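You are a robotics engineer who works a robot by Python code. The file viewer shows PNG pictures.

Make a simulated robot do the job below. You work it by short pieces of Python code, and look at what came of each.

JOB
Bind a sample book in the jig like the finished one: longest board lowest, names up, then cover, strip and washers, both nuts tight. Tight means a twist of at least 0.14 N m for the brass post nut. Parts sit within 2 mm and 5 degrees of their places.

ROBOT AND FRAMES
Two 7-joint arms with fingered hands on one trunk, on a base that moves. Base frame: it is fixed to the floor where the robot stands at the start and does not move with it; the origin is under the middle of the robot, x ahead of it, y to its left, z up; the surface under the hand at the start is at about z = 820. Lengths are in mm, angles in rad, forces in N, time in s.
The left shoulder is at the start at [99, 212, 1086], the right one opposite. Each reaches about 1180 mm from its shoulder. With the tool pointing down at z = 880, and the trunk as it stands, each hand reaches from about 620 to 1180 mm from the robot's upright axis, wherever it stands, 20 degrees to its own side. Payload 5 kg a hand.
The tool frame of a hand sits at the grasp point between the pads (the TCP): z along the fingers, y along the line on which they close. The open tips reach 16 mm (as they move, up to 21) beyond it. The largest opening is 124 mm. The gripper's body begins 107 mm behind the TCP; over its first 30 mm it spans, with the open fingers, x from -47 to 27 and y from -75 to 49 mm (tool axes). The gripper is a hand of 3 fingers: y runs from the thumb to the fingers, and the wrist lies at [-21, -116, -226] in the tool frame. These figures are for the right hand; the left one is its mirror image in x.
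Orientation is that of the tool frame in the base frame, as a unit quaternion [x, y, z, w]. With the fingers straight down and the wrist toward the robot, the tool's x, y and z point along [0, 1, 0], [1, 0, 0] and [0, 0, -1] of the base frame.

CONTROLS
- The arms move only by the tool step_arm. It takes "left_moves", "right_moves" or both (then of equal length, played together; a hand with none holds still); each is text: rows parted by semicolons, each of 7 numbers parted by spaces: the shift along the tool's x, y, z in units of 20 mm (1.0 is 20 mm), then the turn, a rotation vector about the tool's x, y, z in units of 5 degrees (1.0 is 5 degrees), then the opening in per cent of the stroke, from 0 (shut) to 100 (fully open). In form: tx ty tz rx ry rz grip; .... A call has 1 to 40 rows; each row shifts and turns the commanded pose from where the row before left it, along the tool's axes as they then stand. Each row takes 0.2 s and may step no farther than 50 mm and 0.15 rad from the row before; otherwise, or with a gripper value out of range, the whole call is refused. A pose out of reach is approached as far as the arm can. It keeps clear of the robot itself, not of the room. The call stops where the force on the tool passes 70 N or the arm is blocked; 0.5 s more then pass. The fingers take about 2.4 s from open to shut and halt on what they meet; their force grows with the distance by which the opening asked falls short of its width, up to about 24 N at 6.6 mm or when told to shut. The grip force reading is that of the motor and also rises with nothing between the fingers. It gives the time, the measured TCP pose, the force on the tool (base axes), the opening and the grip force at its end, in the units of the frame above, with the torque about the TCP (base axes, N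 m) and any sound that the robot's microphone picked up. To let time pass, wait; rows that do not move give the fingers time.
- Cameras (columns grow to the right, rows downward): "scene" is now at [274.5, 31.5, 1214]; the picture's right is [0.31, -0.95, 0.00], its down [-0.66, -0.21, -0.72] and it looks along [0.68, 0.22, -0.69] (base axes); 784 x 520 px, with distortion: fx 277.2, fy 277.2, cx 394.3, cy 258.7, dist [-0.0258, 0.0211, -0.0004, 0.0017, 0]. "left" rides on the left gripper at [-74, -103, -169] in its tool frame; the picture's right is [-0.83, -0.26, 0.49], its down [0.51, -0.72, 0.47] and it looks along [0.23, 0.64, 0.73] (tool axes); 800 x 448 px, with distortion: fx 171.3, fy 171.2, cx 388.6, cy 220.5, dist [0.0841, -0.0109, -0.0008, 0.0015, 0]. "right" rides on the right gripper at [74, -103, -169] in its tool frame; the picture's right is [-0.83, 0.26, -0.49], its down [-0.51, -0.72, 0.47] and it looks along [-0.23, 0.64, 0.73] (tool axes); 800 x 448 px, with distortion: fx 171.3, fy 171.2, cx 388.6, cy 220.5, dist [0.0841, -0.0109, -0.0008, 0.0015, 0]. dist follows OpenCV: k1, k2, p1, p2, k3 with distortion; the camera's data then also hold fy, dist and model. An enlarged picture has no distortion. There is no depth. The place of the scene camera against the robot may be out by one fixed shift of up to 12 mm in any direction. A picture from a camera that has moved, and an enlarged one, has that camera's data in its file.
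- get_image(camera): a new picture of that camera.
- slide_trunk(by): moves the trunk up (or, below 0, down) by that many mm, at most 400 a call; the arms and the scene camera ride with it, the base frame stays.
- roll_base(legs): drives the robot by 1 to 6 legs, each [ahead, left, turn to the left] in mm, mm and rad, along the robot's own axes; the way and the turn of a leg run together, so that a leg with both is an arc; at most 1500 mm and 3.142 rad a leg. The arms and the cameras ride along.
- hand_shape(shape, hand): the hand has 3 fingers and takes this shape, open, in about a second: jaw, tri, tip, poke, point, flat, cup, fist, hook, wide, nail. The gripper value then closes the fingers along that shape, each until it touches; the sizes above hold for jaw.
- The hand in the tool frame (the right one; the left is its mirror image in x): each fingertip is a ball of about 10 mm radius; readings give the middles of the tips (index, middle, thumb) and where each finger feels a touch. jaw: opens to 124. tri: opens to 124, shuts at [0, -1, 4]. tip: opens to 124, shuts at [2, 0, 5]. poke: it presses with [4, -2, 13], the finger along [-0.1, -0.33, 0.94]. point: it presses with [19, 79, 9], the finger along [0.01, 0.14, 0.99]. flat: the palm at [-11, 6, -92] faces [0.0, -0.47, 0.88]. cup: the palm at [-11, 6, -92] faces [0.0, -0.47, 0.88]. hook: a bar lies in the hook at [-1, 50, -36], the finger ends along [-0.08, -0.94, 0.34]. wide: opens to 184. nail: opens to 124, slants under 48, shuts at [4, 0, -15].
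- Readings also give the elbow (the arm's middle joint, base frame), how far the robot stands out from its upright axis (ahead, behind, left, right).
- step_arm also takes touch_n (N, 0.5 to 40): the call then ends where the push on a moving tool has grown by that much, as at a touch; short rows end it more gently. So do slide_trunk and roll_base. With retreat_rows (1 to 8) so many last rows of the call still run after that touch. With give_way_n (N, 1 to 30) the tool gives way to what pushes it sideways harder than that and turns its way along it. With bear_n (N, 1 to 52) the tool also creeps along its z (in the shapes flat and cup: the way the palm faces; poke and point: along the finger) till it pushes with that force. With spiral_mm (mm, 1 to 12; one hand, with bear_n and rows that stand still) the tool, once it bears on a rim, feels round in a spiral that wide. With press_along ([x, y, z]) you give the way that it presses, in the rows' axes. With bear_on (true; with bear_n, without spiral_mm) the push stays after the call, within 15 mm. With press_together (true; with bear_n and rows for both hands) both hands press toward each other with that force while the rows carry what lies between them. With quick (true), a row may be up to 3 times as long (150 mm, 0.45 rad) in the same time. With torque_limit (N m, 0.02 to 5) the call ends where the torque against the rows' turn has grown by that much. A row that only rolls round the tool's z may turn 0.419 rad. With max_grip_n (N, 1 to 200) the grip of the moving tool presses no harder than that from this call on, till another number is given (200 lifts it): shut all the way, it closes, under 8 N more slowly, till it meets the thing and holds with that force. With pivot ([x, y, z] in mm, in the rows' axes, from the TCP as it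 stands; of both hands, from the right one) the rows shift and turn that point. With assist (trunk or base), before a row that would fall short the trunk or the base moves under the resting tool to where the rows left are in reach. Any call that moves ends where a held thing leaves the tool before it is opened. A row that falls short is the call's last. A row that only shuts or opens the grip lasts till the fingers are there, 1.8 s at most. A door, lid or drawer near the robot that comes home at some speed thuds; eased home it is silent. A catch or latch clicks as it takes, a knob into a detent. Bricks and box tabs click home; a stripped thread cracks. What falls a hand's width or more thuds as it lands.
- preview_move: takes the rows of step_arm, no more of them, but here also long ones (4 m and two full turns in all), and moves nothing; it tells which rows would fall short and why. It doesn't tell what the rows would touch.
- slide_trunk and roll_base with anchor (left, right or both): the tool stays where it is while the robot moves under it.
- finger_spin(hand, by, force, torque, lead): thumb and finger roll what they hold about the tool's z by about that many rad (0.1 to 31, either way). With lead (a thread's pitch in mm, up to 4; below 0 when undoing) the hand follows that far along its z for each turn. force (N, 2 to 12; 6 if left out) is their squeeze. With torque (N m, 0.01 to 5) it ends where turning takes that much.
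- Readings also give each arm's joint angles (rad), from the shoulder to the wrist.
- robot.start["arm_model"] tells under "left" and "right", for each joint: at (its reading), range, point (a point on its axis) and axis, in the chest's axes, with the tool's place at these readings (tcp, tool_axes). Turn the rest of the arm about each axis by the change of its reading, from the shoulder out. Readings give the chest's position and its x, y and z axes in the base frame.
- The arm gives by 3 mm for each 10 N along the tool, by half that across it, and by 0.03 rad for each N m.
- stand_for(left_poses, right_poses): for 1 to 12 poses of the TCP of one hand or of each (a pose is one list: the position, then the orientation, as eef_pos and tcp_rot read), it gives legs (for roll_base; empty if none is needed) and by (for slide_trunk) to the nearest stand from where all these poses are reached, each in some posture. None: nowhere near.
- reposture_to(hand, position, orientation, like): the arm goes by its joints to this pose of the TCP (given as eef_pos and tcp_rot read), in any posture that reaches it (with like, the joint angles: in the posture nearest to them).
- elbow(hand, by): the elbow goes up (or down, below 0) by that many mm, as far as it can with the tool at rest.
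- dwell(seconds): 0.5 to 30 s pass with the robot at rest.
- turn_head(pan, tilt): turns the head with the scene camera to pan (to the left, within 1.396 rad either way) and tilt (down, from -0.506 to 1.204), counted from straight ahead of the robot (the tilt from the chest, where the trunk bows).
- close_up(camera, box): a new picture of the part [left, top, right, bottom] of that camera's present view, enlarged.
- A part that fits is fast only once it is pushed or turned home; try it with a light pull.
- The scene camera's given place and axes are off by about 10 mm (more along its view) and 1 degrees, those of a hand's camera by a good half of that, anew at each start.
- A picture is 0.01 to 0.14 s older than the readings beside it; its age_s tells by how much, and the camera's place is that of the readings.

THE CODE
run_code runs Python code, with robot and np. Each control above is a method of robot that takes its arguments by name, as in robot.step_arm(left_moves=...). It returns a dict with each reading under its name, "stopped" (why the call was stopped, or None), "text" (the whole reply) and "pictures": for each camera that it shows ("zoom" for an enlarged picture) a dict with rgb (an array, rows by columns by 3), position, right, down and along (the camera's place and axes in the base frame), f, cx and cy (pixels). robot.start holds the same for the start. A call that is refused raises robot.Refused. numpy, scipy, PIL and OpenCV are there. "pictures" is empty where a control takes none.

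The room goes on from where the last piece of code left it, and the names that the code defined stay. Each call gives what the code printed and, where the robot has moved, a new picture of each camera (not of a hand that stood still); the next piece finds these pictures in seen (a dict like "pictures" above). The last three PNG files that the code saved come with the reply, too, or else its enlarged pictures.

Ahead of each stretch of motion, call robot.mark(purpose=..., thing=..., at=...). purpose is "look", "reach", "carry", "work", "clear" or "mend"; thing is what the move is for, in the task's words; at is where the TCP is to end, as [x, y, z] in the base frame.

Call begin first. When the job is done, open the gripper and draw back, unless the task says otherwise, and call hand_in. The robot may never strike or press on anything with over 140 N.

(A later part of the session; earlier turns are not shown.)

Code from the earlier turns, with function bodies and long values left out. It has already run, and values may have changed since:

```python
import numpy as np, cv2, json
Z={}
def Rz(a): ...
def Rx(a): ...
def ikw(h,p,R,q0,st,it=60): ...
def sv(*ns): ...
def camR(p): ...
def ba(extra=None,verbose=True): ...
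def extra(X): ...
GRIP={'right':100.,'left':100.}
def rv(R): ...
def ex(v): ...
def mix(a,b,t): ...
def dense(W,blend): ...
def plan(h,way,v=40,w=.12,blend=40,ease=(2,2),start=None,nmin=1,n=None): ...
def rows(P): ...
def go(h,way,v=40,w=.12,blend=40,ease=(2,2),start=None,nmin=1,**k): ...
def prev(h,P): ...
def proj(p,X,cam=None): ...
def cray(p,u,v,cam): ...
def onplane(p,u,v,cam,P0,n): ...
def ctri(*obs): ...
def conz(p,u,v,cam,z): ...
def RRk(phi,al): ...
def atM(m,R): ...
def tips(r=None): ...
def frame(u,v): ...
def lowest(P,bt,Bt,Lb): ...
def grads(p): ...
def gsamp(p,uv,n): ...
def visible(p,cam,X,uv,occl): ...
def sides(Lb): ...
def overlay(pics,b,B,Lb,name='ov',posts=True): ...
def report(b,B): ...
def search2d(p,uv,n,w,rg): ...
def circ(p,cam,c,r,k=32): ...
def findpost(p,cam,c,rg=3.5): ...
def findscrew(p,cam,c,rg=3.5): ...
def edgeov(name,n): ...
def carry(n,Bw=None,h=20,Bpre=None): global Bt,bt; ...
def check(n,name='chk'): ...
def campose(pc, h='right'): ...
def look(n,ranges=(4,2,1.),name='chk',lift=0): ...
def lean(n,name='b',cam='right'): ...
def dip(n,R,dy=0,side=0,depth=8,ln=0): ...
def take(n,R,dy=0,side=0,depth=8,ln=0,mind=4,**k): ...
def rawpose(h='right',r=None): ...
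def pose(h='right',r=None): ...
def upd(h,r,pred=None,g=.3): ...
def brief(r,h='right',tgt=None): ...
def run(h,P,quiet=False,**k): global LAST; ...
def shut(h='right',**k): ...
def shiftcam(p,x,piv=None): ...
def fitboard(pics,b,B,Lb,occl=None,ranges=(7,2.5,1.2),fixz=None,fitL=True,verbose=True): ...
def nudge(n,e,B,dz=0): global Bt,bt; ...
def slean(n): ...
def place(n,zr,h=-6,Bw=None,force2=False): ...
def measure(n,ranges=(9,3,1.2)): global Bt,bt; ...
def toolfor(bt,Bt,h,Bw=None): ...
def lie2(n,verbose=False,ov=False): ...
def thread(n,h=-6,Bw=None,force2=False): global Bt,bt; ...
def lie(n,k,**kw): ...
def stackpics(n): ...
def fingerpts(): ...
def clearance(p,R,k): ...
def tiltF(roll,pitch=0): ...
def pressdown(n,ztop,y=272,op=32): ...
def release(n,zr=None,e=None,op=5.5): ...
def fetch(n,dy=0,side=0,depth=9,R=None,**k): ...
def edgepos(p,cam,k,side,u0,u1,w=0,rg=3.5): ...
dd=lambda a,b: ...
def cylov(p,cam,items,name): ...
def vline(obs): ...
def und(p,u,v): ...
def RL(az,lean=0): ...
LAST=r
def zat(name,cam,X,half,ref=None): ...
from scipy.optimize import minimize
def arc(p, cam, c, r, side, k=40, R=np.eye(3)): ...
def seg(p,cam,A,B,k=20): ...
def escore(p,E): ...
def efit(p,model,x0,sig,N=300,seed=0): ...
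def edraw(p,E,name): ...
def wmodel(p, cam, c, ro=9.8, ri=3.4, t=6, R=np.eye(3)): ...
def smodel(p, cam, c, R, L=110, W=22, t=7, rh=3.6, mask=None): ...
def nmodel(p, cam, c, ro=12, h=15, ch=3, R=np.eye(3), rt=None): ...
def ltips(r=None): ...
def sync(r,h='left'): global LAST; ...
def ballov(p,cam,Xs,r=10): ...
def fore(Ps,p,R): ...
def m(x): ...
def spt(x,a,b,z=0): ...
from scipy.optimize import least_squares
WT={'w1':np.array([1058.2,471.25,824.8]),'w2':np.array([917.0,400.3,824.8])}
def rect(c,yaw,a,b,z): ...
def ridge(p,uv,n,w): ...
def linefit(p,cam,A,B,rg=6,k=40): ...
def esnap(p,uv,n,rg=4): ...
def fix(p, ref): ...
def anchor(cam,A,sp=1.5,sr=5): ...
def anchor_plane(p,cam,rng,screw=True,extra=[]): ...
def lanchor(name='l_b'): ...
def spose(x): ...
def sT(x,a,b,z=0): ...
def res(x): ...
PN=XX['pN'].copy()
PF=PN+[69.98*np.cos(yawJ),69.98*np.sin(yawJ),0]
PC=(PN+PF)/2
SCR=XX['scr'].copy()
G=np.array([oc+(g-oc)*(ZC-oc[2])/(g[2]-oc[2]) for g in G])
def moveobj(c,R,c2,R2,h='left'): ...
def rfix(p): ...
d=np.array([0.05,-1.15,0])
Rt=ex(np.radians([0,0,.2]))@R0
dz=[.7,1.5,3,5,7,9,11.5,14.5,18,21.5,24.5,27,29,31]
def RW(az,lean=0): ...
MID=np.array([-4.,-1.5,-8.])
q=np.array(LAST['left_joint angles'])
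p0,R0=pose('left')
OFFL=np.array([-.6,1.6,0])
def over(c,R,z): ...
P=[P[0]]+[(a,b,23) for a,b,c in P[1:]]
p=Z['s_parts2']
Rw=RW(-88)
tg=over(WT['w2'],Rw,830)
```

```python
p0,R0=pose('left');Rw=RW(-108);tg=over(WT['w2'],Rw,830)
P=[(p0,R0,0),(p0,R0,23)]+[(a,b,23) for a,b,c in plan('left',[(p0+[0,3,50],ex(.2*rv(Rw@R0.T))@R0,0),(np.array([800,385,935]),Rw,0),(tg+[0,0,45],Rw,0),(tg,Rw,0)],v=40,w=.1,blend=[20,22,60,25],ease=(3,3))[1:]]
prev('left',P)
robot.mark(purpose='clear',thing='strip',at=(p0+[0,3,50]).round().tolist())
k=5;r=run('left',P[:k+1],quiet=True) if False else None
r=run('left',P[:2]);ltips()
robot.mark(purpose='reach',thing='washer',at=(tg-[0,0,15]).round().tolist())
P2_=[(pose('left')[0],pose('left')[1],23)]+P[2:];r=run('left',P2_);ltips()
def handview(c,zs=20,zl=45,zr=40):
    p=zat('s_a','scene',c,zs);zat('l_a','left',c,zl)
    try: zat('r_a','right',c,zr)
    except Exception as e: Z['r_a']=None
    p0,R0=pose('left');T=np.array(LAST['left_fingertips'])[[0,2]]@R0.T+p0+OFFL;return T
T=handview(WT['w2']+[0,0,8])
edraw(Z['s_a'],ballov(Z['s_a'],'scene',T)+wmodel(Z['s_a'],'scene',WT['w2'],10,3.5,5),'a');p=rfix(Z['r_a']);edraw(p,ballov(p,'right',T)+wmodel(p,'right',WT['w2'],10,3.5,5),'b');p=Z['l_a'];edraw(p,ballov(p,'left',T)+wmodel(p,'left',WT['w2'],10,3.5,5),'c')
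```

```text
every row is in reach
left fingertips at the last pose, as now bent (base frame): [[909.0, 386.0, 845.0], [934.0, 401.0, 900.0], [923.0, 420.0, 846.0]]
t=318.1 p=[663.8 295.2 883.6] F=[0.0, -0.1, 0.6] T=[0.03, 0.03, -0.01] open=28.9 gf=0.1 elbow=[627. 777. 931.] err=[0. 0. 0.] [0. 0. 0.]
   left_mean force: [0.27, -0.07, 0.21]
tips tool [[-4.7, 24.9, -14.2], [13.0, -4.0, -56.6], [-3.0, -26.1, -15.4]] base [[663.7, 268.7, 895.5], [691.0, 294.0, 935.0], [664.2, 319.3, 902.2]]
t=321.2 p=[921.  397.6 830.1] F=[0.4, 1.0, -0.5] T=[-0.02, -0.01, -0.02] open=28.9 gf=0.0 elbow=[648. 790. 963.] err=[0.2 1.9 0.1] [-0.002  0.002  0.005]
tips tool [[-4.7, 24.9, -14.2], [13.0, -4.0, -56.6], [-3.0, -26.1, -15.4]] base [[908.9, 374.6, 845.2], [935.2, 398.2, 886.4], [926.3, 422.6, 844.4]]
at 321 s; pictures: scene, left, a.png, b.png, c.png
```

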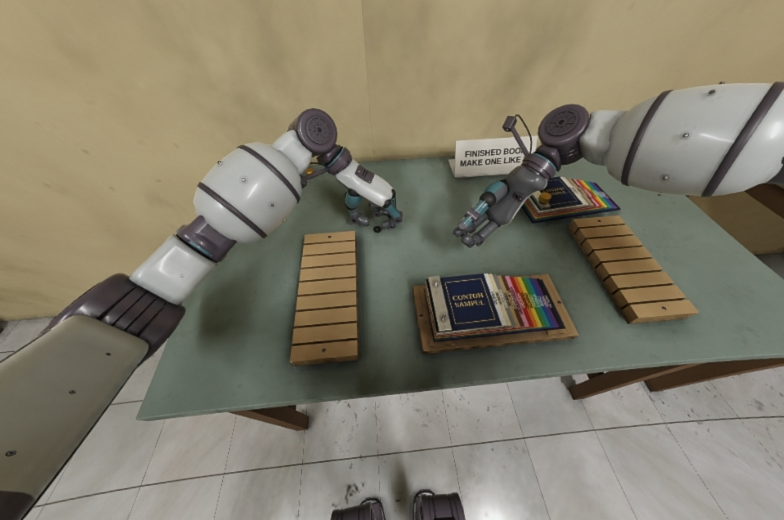

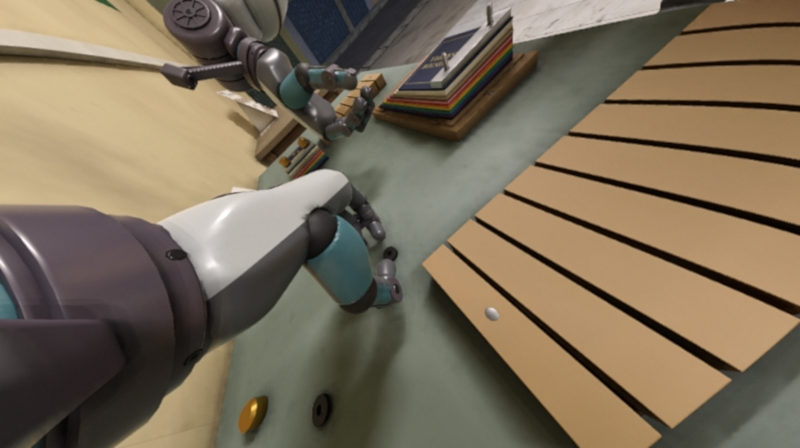

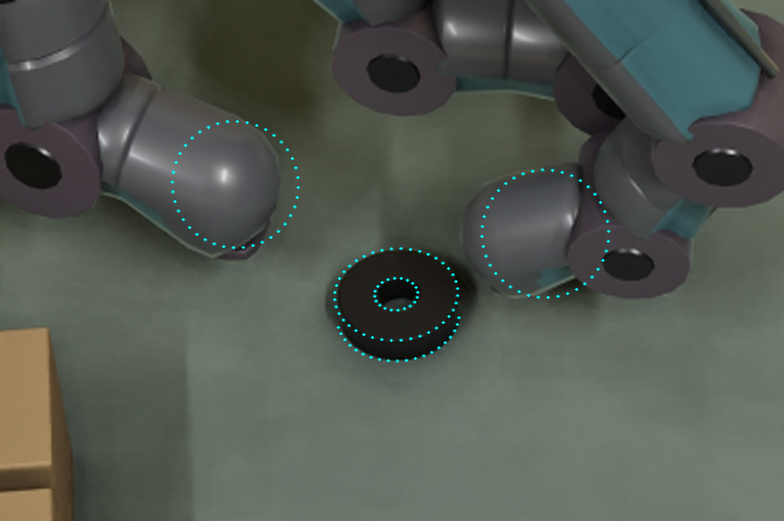

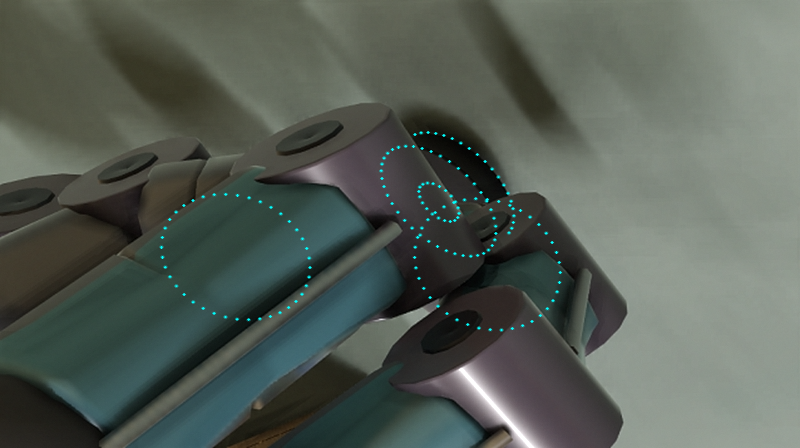

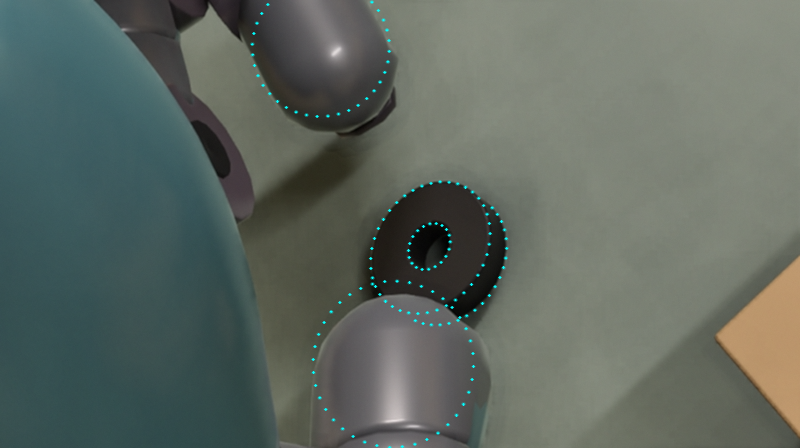

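```python
def shift3(T,items):
    c=T.mean(0);o=least_squares(lambda d:np.concatenate([proj(p,c+d,cam)[0]-proj(p,c,cam)[0]-u for p,cam,u in items]),np.zeros(3));return o.x,o.fun.round(1)
d,f=shift3(T,[(Z['s_a'],'scene',(-20,-1)),(Z['l_a'],'left',(8,14))]);print(d,f,T.mean(0)+d-WT['w2'])
p0,R0=pose('left');e=WT['w2']-(T.mean(0)+d);e[2]=0;print(e, R0.T@e)
```

```text
[0.128 3.145 0.489] [-0.   0.1 -0.1 -0. ] [ 0.127  3.051 20.486]
[-0.127 -3.051  0.   ] [0.818 2.94  0.115]
at 321 s; pictures: none, as the robot has not moved
```

```python
def pick(e,g,zc=815.3,lift=24,grip=5):
    p0,R0=pose('left');tot=p0[2]-zc;zs=[tot*.2,tot*.45,tot*.68,tot-2,tot,tot+2,tot+4]
    P=[(p0,R0,g)]+[(p0+e*min(1,(i+1)/2)-[0,0,z],R0,g) for i,z in enumerate(zs)]
    r=run('left',P,touch_n=2.5);ltips()
    if not r['stopped']: print('no touch')
    r=shut('left',max_grip_n=grip,bear_n=3);ltips();return r
r=pick(e,23)
if 8<r['left_opening']<24:
    p0,R0=pose('left');robot.mark(purpose='carry',thing='washer',at=[700,300,892])
    r=go('left',[(p0+[0,0,26],R0,0)],v=8,ease=(1,0));ltips()
T=handview(WT['w2']+[0,0,26],16,32);sv('s_a','l_a')
```

```text
t=323.1 p=[918.5 395.4 815.6] F=[1.0, 0.9, 1.2] T=[0.05, -0.02, 0.01] open=28.9 gf=0.1 elbow=[644. 791. 959.] err=[-2.3  2.1  4.3] [ 0.    -0.001  0.003]
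   left_touch: [-, -, [-3.0, -25.4, -4.5]]
   stopped in row 7 (left hand): the force on the tool changed by as much as was asked; the commanded pose now lies on the row's line, as far along as the tool got
tips tool [[-4.0, 24.7, -14.0], [13.0, -4.0, -56.6], [-2.7, -25.1, -15.8]] base [[907.3, 373.6, 830.5], [932.8, 397.3, 872.0], [923.7, 420.7, 830.4]]
t=324.8 p=[918.1 395.2 815.7] F=[-0.3, 1.1, 2.7] T=[-0.01, 0.05, -0.03] open=9.9 gf=4.5 elbow=[644. 791. 959.] err=[-0.4 -0.2  0.1] [-0.002  0.002 -0.   ]
   left_touch: [[-4.0, 6.4, -7.0], -, [-0.9, -11.6, -7.8]]
tips tool [[-4.9, 13.0, -15.0], [12.9, -5.3, -63.7], [-3.2, -19.5, -16.0]] base [[909.7, 384.9, 831.2], [932.9, 398.8, 879.1], [921.2, 415.3, 830.9]]
t=326.0 p=[918.9 395.  840. ] F=[0.0, -0.3, 0.5] T=[-0.02, 0.05, -0.01] open=9.7 gf=4.8 elbow=[649. 793. 965.] err=[ 0.8 -0.2 -1.7] [ 0.002 -0.    -0.002]
   left_touch: [[0.4, 6.3, -6.0], -, [1.6, -12.4, -6.3]]
tips tool [[-6.4, 12.5, -13.4], [13.0, -4.4, -68.3], [-2.1, -19.6, -16.1]] base [[908.6, 385.7, 855.1], [933.0, 397.9, 909.2], [922.5, 415.0, 856.5]]
at 326 s; pictures: scene, left, s_a.png, l_a.png
```

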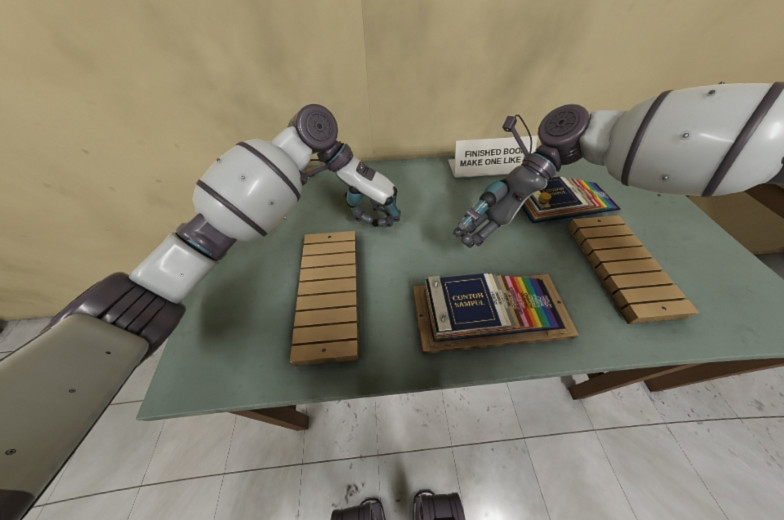

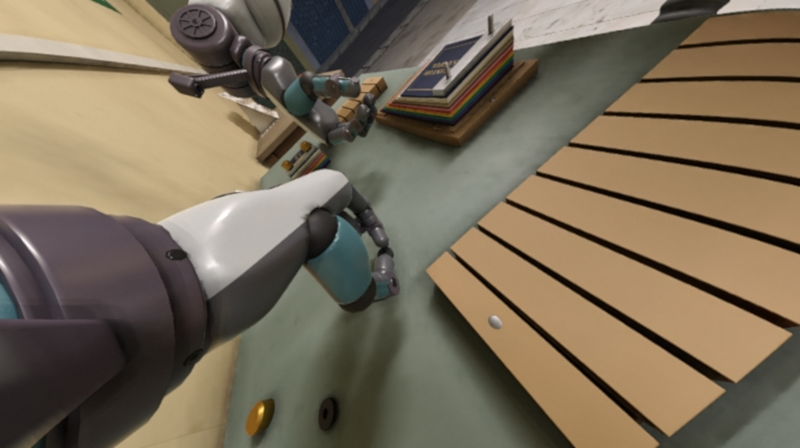

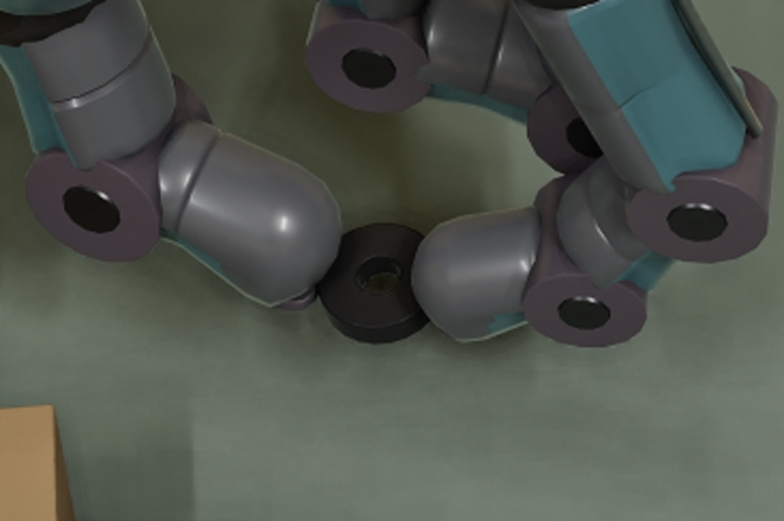

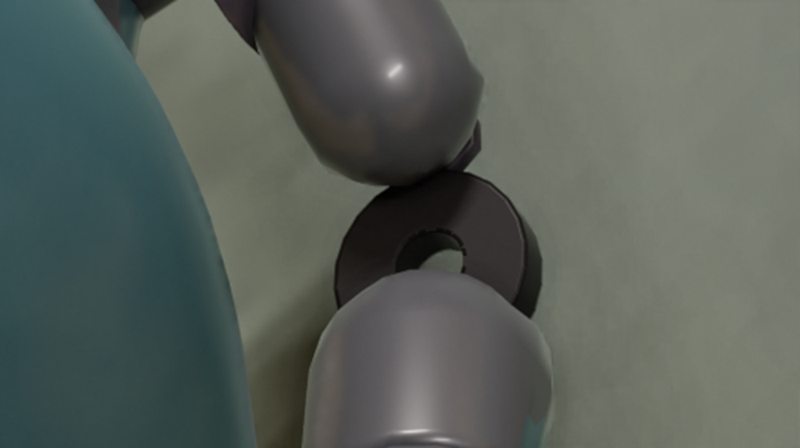

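```python
def vis(p,cam,E,T,extra=2.):
    # drop samples hidden behind the fingertip balls (and the finger stubs behind them)
    o=cray(p,0,0,cam)[0];p0,R0=pose('left');out=[];B=[]
    for t,s in zip(T,(1,-1)): B+=[t+k*R0@np.array([0,s*.8,-.6]) for k in(0,6,12)]
    for uv,n in E:
        D=np.array([cray(p,*u,cam)[1] for u in uv]);ok=np.ones(len(uv),bool)
        for b in B: ok&=np.linalg.norm(np.cross(D,b-o),axis=1)>10+extra
        out.append(ok)
    return out
def wR(x): return ex(np.array([x[3],x[4],0.]))
def fitwasher(views,c0,T,sig=(2.5,2.5,2.5,.12,.12),t0=(0,0),N=500):
    x=np.r_[c0,t0]
    for it in range(2):
        M=[vis(p,cam,wmodel(p,cam,x[:3],9.9,3.45,5,wR(x)),T,1.) for p,cam in views]
        def mod(x,i): p,cam=views[i];return [(uv[k],n[k]) for (uv,n),k in zip(wmodel(p,cam,x[:3],9.9,3.45,5,wR(x)),M[i])]
        s=np.array(sig)*(1 if it==0 else .25);f=lambda y:-sum(escore(views[i][0],mod(x+y*s,i)) for i in range(len(views)))
        rs=np.random.RandomState(0);C=[np.zeros(5)]+[rs.uniform(-1,1,5) for _ in range(N if it==0 else 60)];C.sort(key=f)
        o=min((minimize(f,c,method='Nelder-Mead',options=dict(initial_simplex=np.vstack([c,c+.15*np.eye(5)]),xatol=.005,fatol=1e-5,maxfev=400)) for c in C[:4]),key=lambda o:o.fun);x=x+o.x*s
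    for i,nm in zip(range(len(views)),'abc'): edraw(views[i][0],mod(x,i),nm)
    return x,-o.fun
c,e_=ctri((Z['s_a'],'scene',379,275),(Z['l_a'],'left',431,267));print(c,e_)
p0,R0=pose('left');print('tool',R0.T@(c-p0-OFFL))
x,s=fitwasher([(Z['s_a'],'scene'),(Z['l_a'],'left')],c,T,(1,1,1,.2,.2));print(x.round(3),s,'normal in tool',(R0.T@wR(x)[:,2]).round(3),np.degrees(x[3:]))
```

```text
[918.112 402.732 846.147] 0.3
tool [-1.482 -5.616 -5.184]
[917.658 403.097 847.076  -0.104  -0.151] 0.4624303376836388 normal in tool [-0.176 -0.014 -0.984] [-5.981 -8.639]
at 326 s; pictures: a.png, b.png
```

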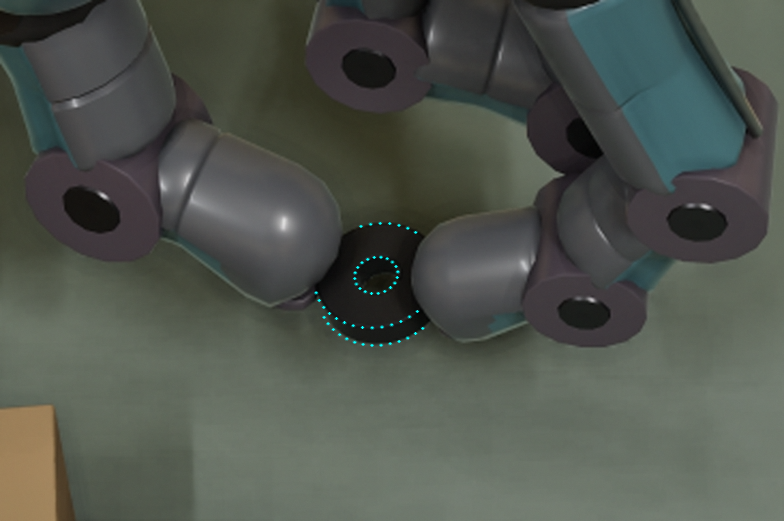

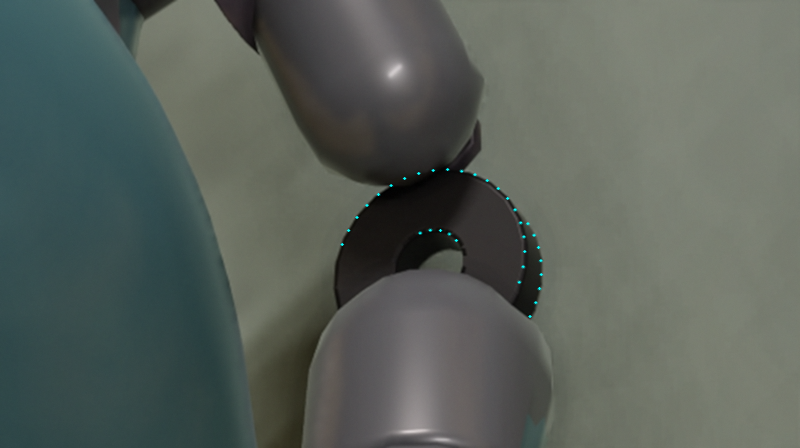

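```python
def levelto(x,target,dyaw=0):
    Rw_=wR(x);return moveobj(x[:3],Rw_,target,Rz(np.radians(dyaw)))
pt,Rt=levelto(x,PF+[0,0,5+8],0);print(pt,Rt.round(3))
p0,R0=pose('left')
P=plan('left',[(p0+[-15,-5,55],ex(.3*rv(Rt@R0.T))@R0,0),([780,360,945],Rt,0),(pt+[6,5,14],Rt,0),(pt,Rt,0)],v=36,w=.08,blend=[30,30,40,10],ease=(2,3));print(len(P));prev('left',P)
robot.mark(purpose='carry',thing='washer',at=(pt-[0,0,24]).round().tolist())
r=run('left',P);ltips()
def postviews(c):
    T=handview(c,16,32,30);zat('s_b','scene',PC+[-12,-20,-10],52);lanchor('l_b');return T
T=postviews(PF+[0,0,8]);sv('s_a','l_a','l_b')
```

```text
[697.349 295.045 917.113] [[ 0.939 -0.303 -0.164]
 [-0.296 -0.953  0.066]
 [-0.176 -0.014 -0.984]]
12
every row is in reach
left fingertips at the last pose, as now bent (base frame): [[690.0, 283.0, 929.0], [722.0, 290.0, 980.0], [704.0, 312.0, 931.0]]
t=328.7 p=[697.9 293.2 913.9] F=[0.0, -0.2, 0.4] T=[0.01, -0.03, -0.01] open=9.8 gf=5.3 elbow=[647. 761. 946.] err=[ 0.6 -1.8 -3.2] [0.004 0.001 0.002]
   left_touch: [[-0.1, 6.0, -6.3], -, [1.8, -12.3, -6.1]]
tips tool [[-6.4, 12.5, -13.4], [12.8, -3.4, -69.4], [-2.7, -19.0, -15.9]] base [[689.9, 283.6, 930.3], [722.0, 289.3, 982.2], [703.3, 312.3, 932.6]]
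at 329 s; pictures: scene, left, s_a.png, l_a.png, l_b.png
```

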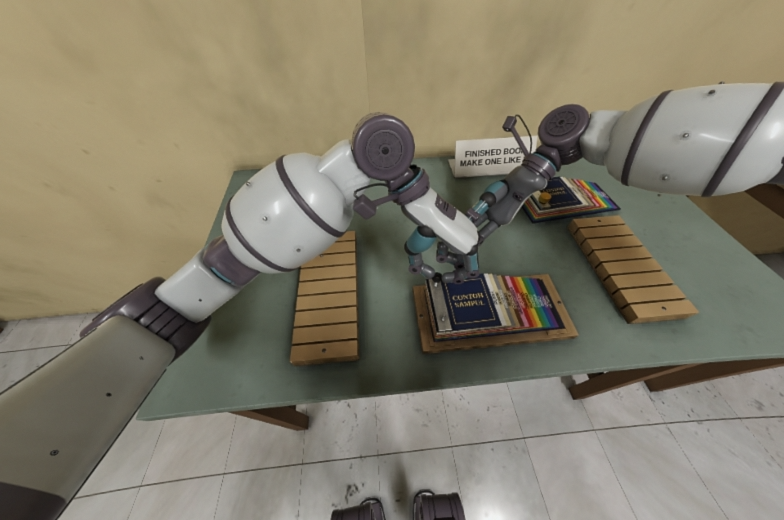

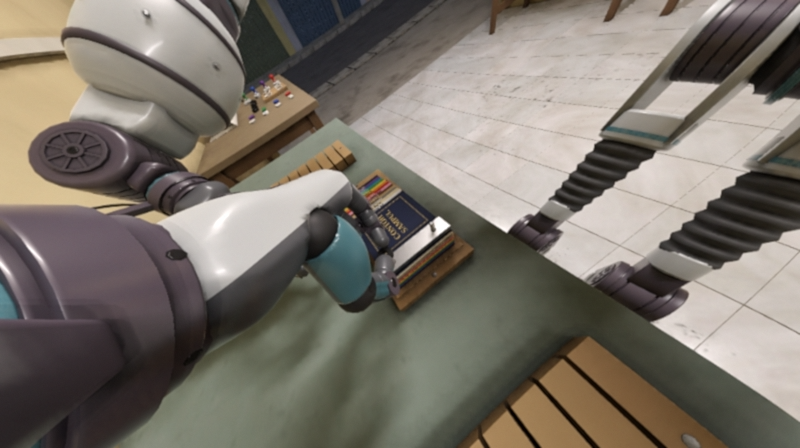

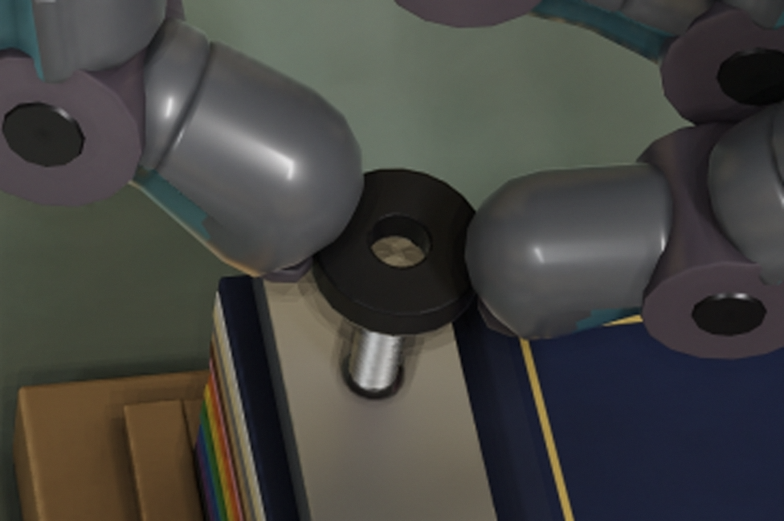

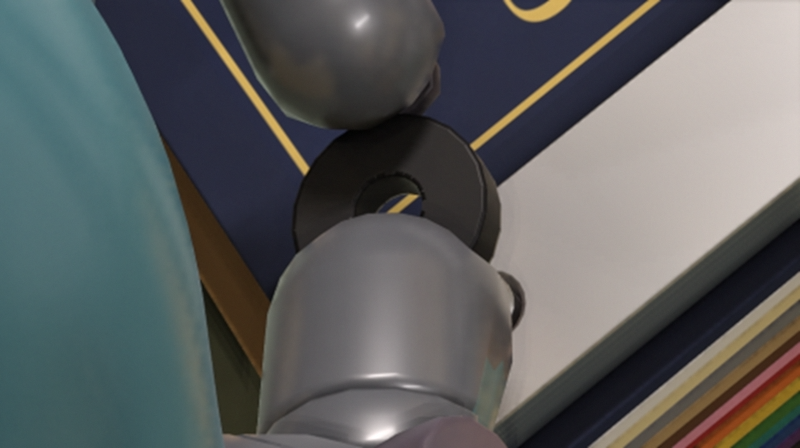

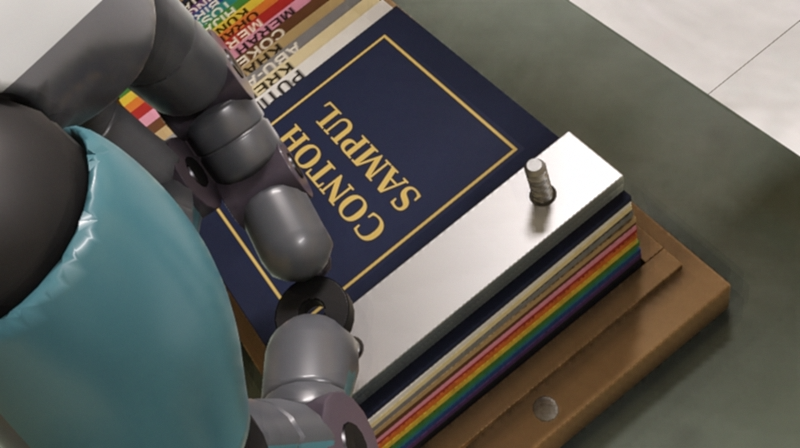

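```python
def lines(p,cam,rng,rg=9):
    obs=[]
    for i,(a,b) in rng:
        A,B=G[i],G[(i+1)%4];uv,w=linefit(p,cam,A+a*(B-A),A+b*(B-A),rg,14);obs.append((i,uv[w>.5*np.median(w)]))
    return obs
def jointanchor(srng,lrng,post,ps='s_b',pl='l_b',extra=[]):
    global G
    S,Lp=Z[ps],Z[pl];ls,ll=lines(S,'scene',srng),lines(Lp,'left',lrng,12)
    pts=[(S,'scene',findscrew(S,'scene',SCR,2)[0],SCR),(Lp,'left',findscrew(Lp,'left',SCR,3)[0],SCR)]+list(extra)
    for pc,cam,X in post: pts.append((Z[pc],cam,findpost(Z[pc],cam,X,2.5)[0],X))
    gc=G.mean(0)
    def GG(x): return (G-gc)@Rz(x[14]/1000).T+gc+[x[12],x[13],0]
    def f(x):
        g=GG(x);e=[];D={'scene':x[:6],'left':x[6:12]}
        for p,cam,ob_ in((S,'scene',ls),(Lp,'left',ll)):
            q=shiftcam(p,D[cam]);sc=np.linalg.norm(gc-p['position'])/p['f']
            for i,uv in ob_:
                a,b=proj(q,[g[i],g[(i+1)%4]],cam);t=(b-a)/np.linalg.norm(b-a);e.append(((uv-a)@[-t[1],t[0]])*sc/.3)
        for p,cam,u,X in pts: e.append((proj(shiftcam(p,D[cam]),X,cam)[0]-u)*np.linalg.norm(X-p['position'])/p['f']/.15)
        return np.r_[np.concatenate(e),x[:3]/.3,x[3:6]/.5,x[6:9]/2,x[9:12]/5,x[12:14]/.5,x[14]/5]
    o=least_squares(f,np.zeros(15),loss='soft_l1');x=o.x;k=2*len(pts)
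    print('DS',x[:6].round(2),'DL',x[6:12].round(2),'cover',x[12:].round(2),'line rms',(np.sqrt((o.fun[:-15-k]**2).mean())*.3).round(2),'pts',(o.fun[-15-k:-15]*.15).round(2));G=GG(x);return x[:6],x[6:12]
DS,DL=jointanchor([(0,(.5,.98)),(1,(.05,.98)),(2,(.02,.98)),(3,(.02,.9))],[(0,(.15,.6)),(1,(.55,.98)),(2,(.02,.98)),(3,(.02,.72))],[('s_b','scene',PN),('l_b','left',PN)])
ps,pl=shiftcam(Z['s_a'],DS),shiftcam(Z['l_a'],DL)
c,e_=ctri((ps,'scene',399,240),(pl,'left',390,204));print(c,e_)
x,s=fitwasher([(ps,'scene'),(pl,'left')],c,T+[0,3,0],(1,1,1,.15,.15));print(x.round(3),s,np.degrees(x[3:]),'bottom-post',(x[:3]-5*wR(x)[:,2]-PF).round(2))
edraw(shiftcam(Z['s_b'],DS),[seg(shiftcam(Z['s_b'],DS),'scene',G[i],G[(i+1)%4],30) for i in range(4)]+[arc(shiftcam(Z['s_b'],DS),'scene',c_,r_,'all',16) for c_,r_ in((SCR,3.9),(PN,1.8),(PF-[0,0,16.4],3.))],'c')
```

```text
DS [ 0.26  0.02  0.01  0.09 -0.12  0.2 ] DL [ 1.73 -0.96 -0.89  1.72  3.24 -2.39] cover [-0.07 -0.04  2.85] line rms 0.03 pts [-0.01  0.15  0.2  -0.    0.32 -1.9  -0.06  0.49]
[697.897 302.188 923.001] 0.1
[698.222 301.869 922.51    0.035  -0.017] 0.4911988907841969 [ 1.979 -0.955] bottom-post [ 0.69 -0.3   6.68]
at 329 s; pictures: a.png, b.png, c.png
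```

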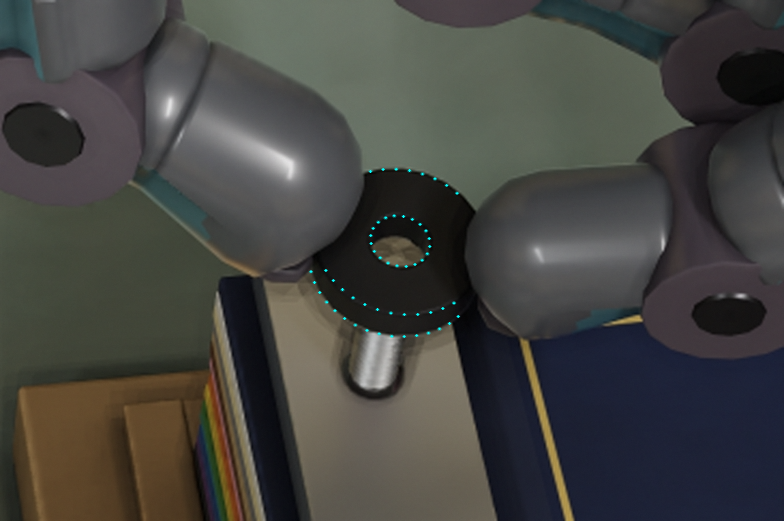

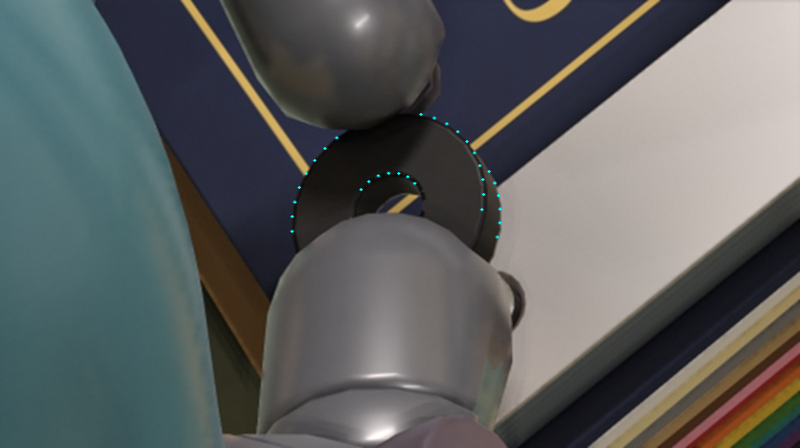

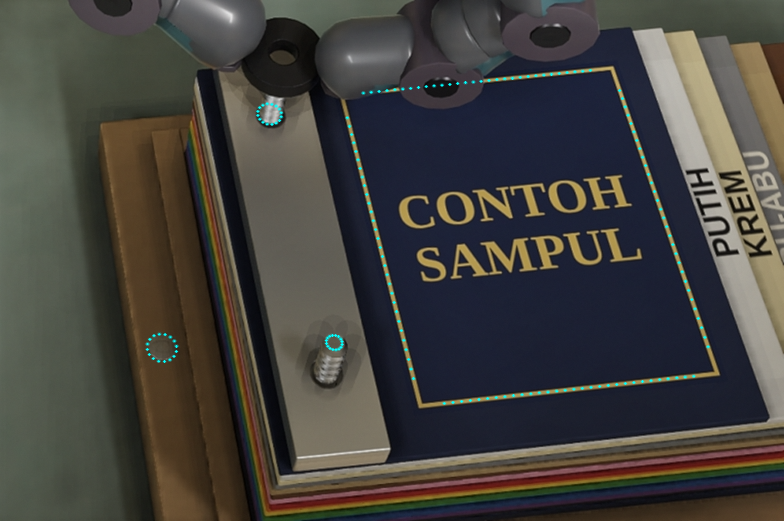

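```python
def sinkto(d,h0,h1,g=0,tn=2.):
    p0,R0=pose('left');zs=[1.,min(2.5,h0-1.5)]
    while zs[-1]<h0+3: zs.append(zs[-1]+2.)
    while zs[-1]<h1-4: zs.append(zs[-1]+3.3)
    while zs[-1]<h1+1.5: zs.append(zs[-1]+2.)
    P=[(p0,R0,g)]+[(p0+d-[0,0,z],R0,g) for z in zs];r=run('left',P,touch_n=tn);ltips();print('moved',pose('left')[0]-p0,zs);return r
r=sinkto(np.array([-.6,.3,0]),6.7,23.1)
T=postviews(PF+[0,0,-8]);sv('s_a','l_a')
```

```text
t=331.8 p=[697.1 293.6 889.8] F=[0.4, -0.5, 0.9] T=[0.01, -0.03, -0.04] open=10.0 gf=5.5 elbow=[639. 763. 937.] err=[ 0.2 -1.2  0.1] [0.003 0.    0.001]
   left_touch: [[-1.4, 6.5, -6.5], -, [0.7, -12.1, -6.3]]
   stopped in row 12 (left hand): the force on the tool changed by as much as was asked; the commanded pose now lies on the row's line, as far along as the tool got
tips tool [[-6.4, 12.5, -13.4], [12.8, -3.4, -69.4], [-4.0, -19.6, -15.8]] base [[689.5, 282.6, 903.9], [721.6, 288.3, 955.9], [701.8, 312.4, 906.4]]
moved [ -0.414  -0.892 -26.349] [1.0, 2.5, 4.5, 6.5, 8.5, 10.5, 13.8, 17.1, 20.400000000000002, 22.400000000000002, 24.400000000000002, 26.400000000000002]
at 332 s; pictures: scene, left, s_a.png, l_a.png
```

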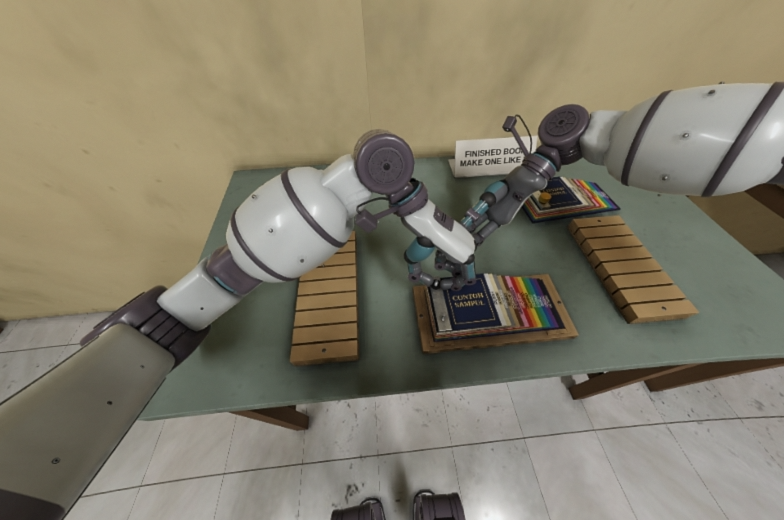

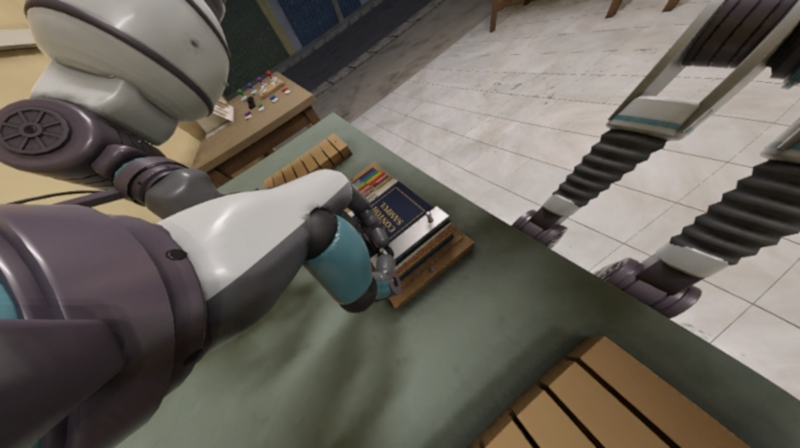

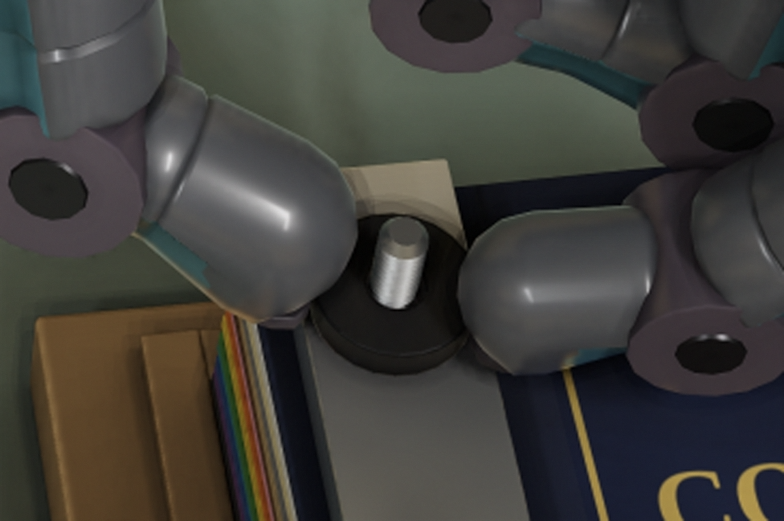

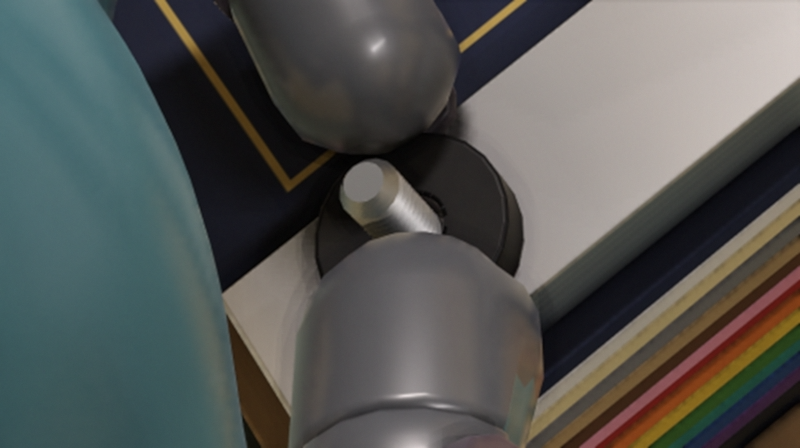

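```python
def leave_and_reach(thing0,thing,c,Rw,z,g,via,up=42):
    p0,R0=pose('left');tg=over(c,Rw,z)
    P=[(p0,R0,g)]+[(a,b,g) for a,b,_ in plan('left',[(p0+[0,2,up],ex(.15*rv(Rw@R0.T))@R0,GRIP['left']),(np.array(via,float),Rw,GRIP['left']),(tg+[0,0,40],Rw,GRIP['left']),(tg,Rw,GRIP['left'])],v=44,w=.1,blend=[20,22,60,25],ease=(3,3))[1:]]
    t=robot.preview_move(left_moves=rows(P))['text'];print(t.split('\n')[0])
    if not t.startswith('every row is in reach'): print(t);return
    robot.mark(purpose='clear',thing=thing0,at=(p0+[0,2,up]).round().tolist())
    if abs(GRIP['left']-g)>4: run('left',[(p0,R0,GRIP['left']),(p0,R0,g)])
    robot.mark(purpose='reach',thing=thing,at=np.r_[tg[:2],816].round().tolist())
    r=run('left',P);ltips();return r
OFFL=np.array([-.5,3.,0])
r=leave_and_reach('washer','second washer',WT['w1'],RW(-95),830,23,[830,400,935])
T=handview(WT['w1']+[0,0,8])
edraw(Z['s_a'],ballov(Z['s_a'],'scene',T)+wmodel(Z['s_a'],'scene',WT['w1'],10,3.5,5),'a');p=Z['l_a'];edraw(p,ballov(p,'left',T)+wmodel(p,'left',WT['w1'],10,3.5,5),'b')
zat('s_b','scene',PC+[-12,-20,-10],52);sv('s_b')
```

```text
every row is in reach
t=333.3 p=[697.2 293.6 889.6] F=[0.0, -1.1, -0.8] T=[0.01, 0.02, -0.02] open=28.0 gf=0.1 elbow=[639. 763. 937.] err=[ 0.1  0.  -0.2] [-0.    -0.002 -0.   ]
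   left_mean force: [0.1, 0.17, 0.2]
t=336.7 p=[1063.5  465.7  831.4] F=[0.3, 0.8, 0.3] T=[0.01, -0.03, 0.02] open=28.0 gf=0.2 elbow=[ 688.  762. 1009.] err=[ 1.  -0.4  1.4] [-0.003  0.004 -0.005]
tips tool [[-5.0, 24.9, -13.9], [13.2, -4.0, -57.1], [-2.9, -24.6, -15.5]] base [[1055.7, 442.2, 845.3], [1076.6, 471.0, 887.3], [1062.2, 491.3, 844.9]]
at 337 s; pictures: scene, left, a.png, b.png, s_b.png
```

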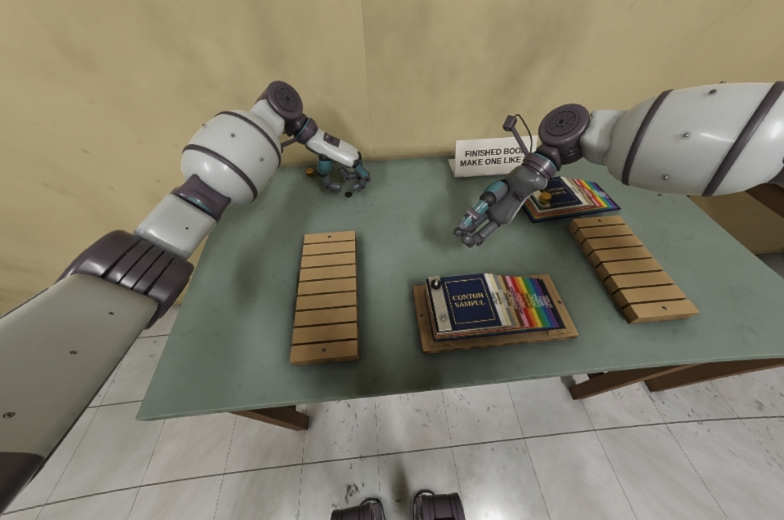

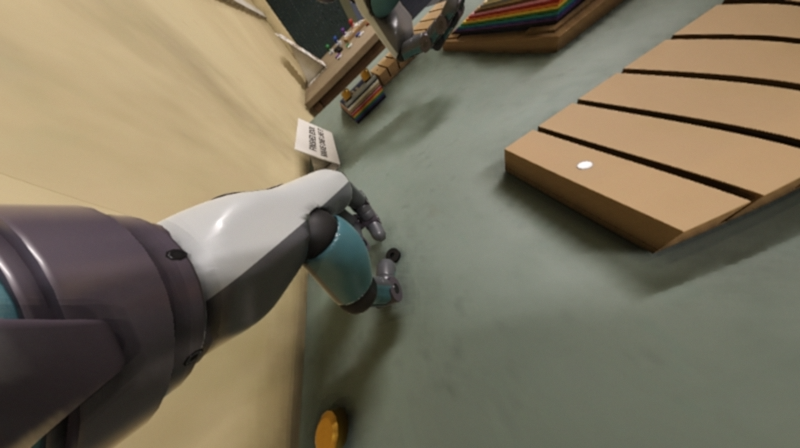

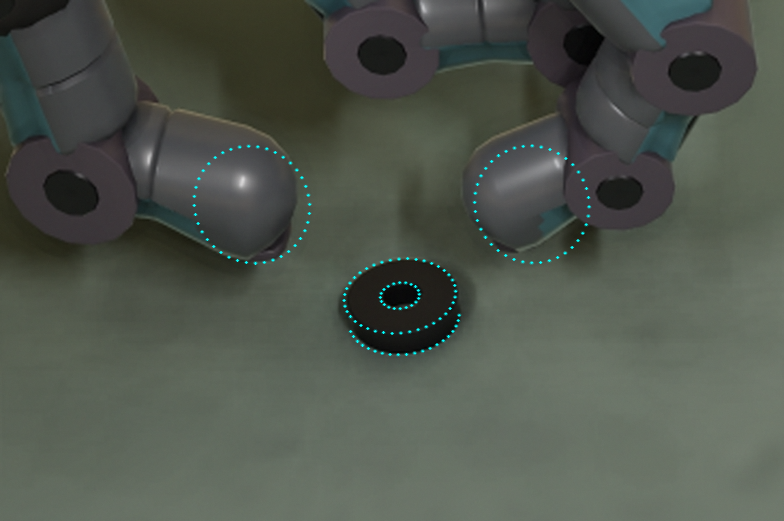

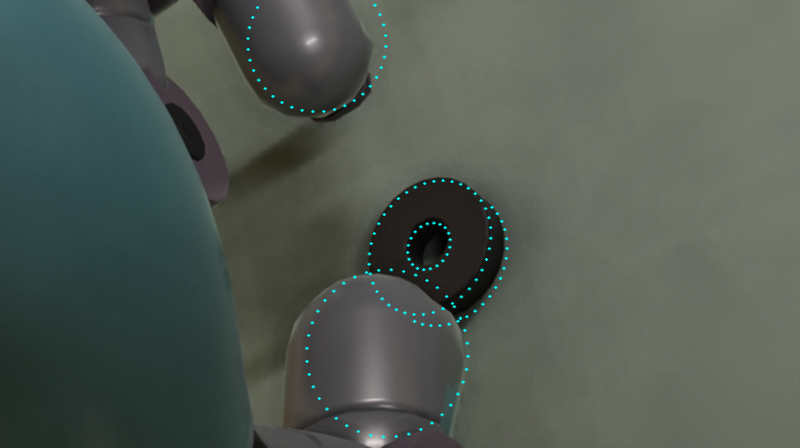

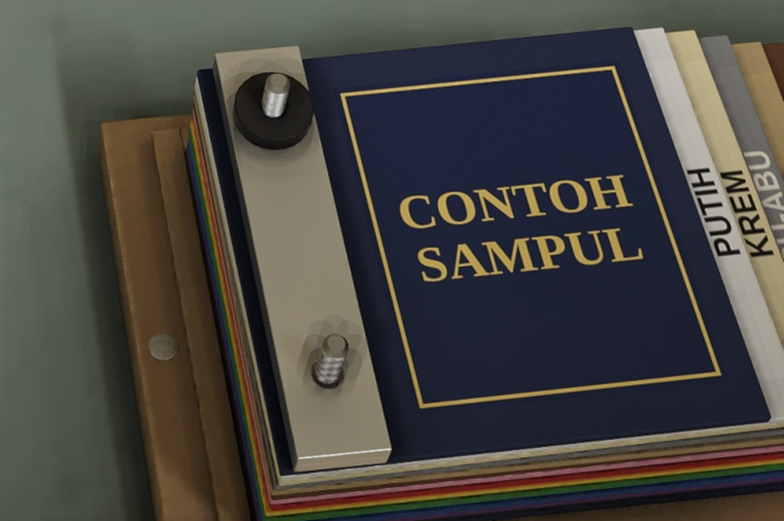

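```python
d,f=shift3(T,[(Z['s_a'],'scene',(-13,-11)),(Z['l_a'],'left',(-13,7))]);print(d,f,T.mean(0)+d-WT['w1'])
p0,R0=pose('left');e=WT['w1']-(T.mean(0)+d);e[2]=0;print(e,R0.T@e)
assert np.linalg.norm(e)<5
r=pick(e,23,zc=815.3-d[2]*.5)
if 8<r['left_opening']<24:
    p0,R0=pose('left');robot.mark(purpose='carry',thing='second washer',at=[628,298,890])
    r=go('left',[(p0+[0,0,26],R0,0)],v=8,ease=(1,0));ltips()
T=handview(WT['w1']+[0,0,24],15,32);sv('s_a','l_a')
```

```text
[1.002 1.738 2.274] [ 1.1 -2.2  1.8  0.6] [ 1.243  0.247 22.594]
[-1.243 -0.247  0.   ] [-1.216  0.356  0.016]
t=338.7 p=[1062.4  466.6  815.1] F=[-0.1, -0.7, 0.4] T=[-0.02, -0.01, -0.02] open=28.1 gf=0.1 elbow=[ 688.  758. 1003.] err=[0.8 0.9 4.9] [-0.001 -0.001  0.001]
   stopped in row 7 (left hand): the force on the tool changed by as much as was asked; the commanded pose now lies on the row's line, as far along as the tool got
tips tool [[-5.0, 24.9, -13.9], [13.2, -4.0, -57.1], [-2.9, -24.6, -15.5]] base [[1055.3, 442.8, 830.0], [1076.1, 471.7, 872.0], [1061.7, 492.0, 829.6]]
t=340.4 p=[1062.1  465.7  816.8] F=[0.6, 0.0, 3.5] T=[0.0, 0.01, 0.03] open=10.6 gf=4.9 elbow=[ 688.  758. 1003.] err=[-0.3 -0.9  1.7] [0. 0. 0.]
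   left_touch: [[-3.1, 5.8, -8.0], -, [-2.2, -12.2, -7.7]]
tips tool [[-5.9, 12.4, -14.6], [12.9, -5.0, -65.0], [-3.2, -20.1, -15.4]] base [[1055.2, 454.5, 831.9], [1075.6, 472.1, 881.5], [1060.7, 486.6, 831.4]]
t=341.6 p=[1061.7  466.1  841.1] F=[-0.1, -0.7, -0.8] T=[-0.01, 0.01, -0.02] open=10.0 gf=4.6 elbow=[ 688.  762. 1011.] err=[-0.4  0.4 -1.7] [0. 0. 0.]
   left_touch: [[-3.2, 7.6, -5.8], -, [-0.5, -12.0, -5.8]]
tips tool [[-5.9, 12.4, -14.6], [12.9, -4.6, -68.5], [-3.7, -18.6, -15.9]] base [[1055.1, 454.6, 857.4], [1075.5, 472.0, 910.5], [1060.0, 485.3, 857.4]]
at 342 s; pictures: scene, left, s_a.png, l_a.png
```

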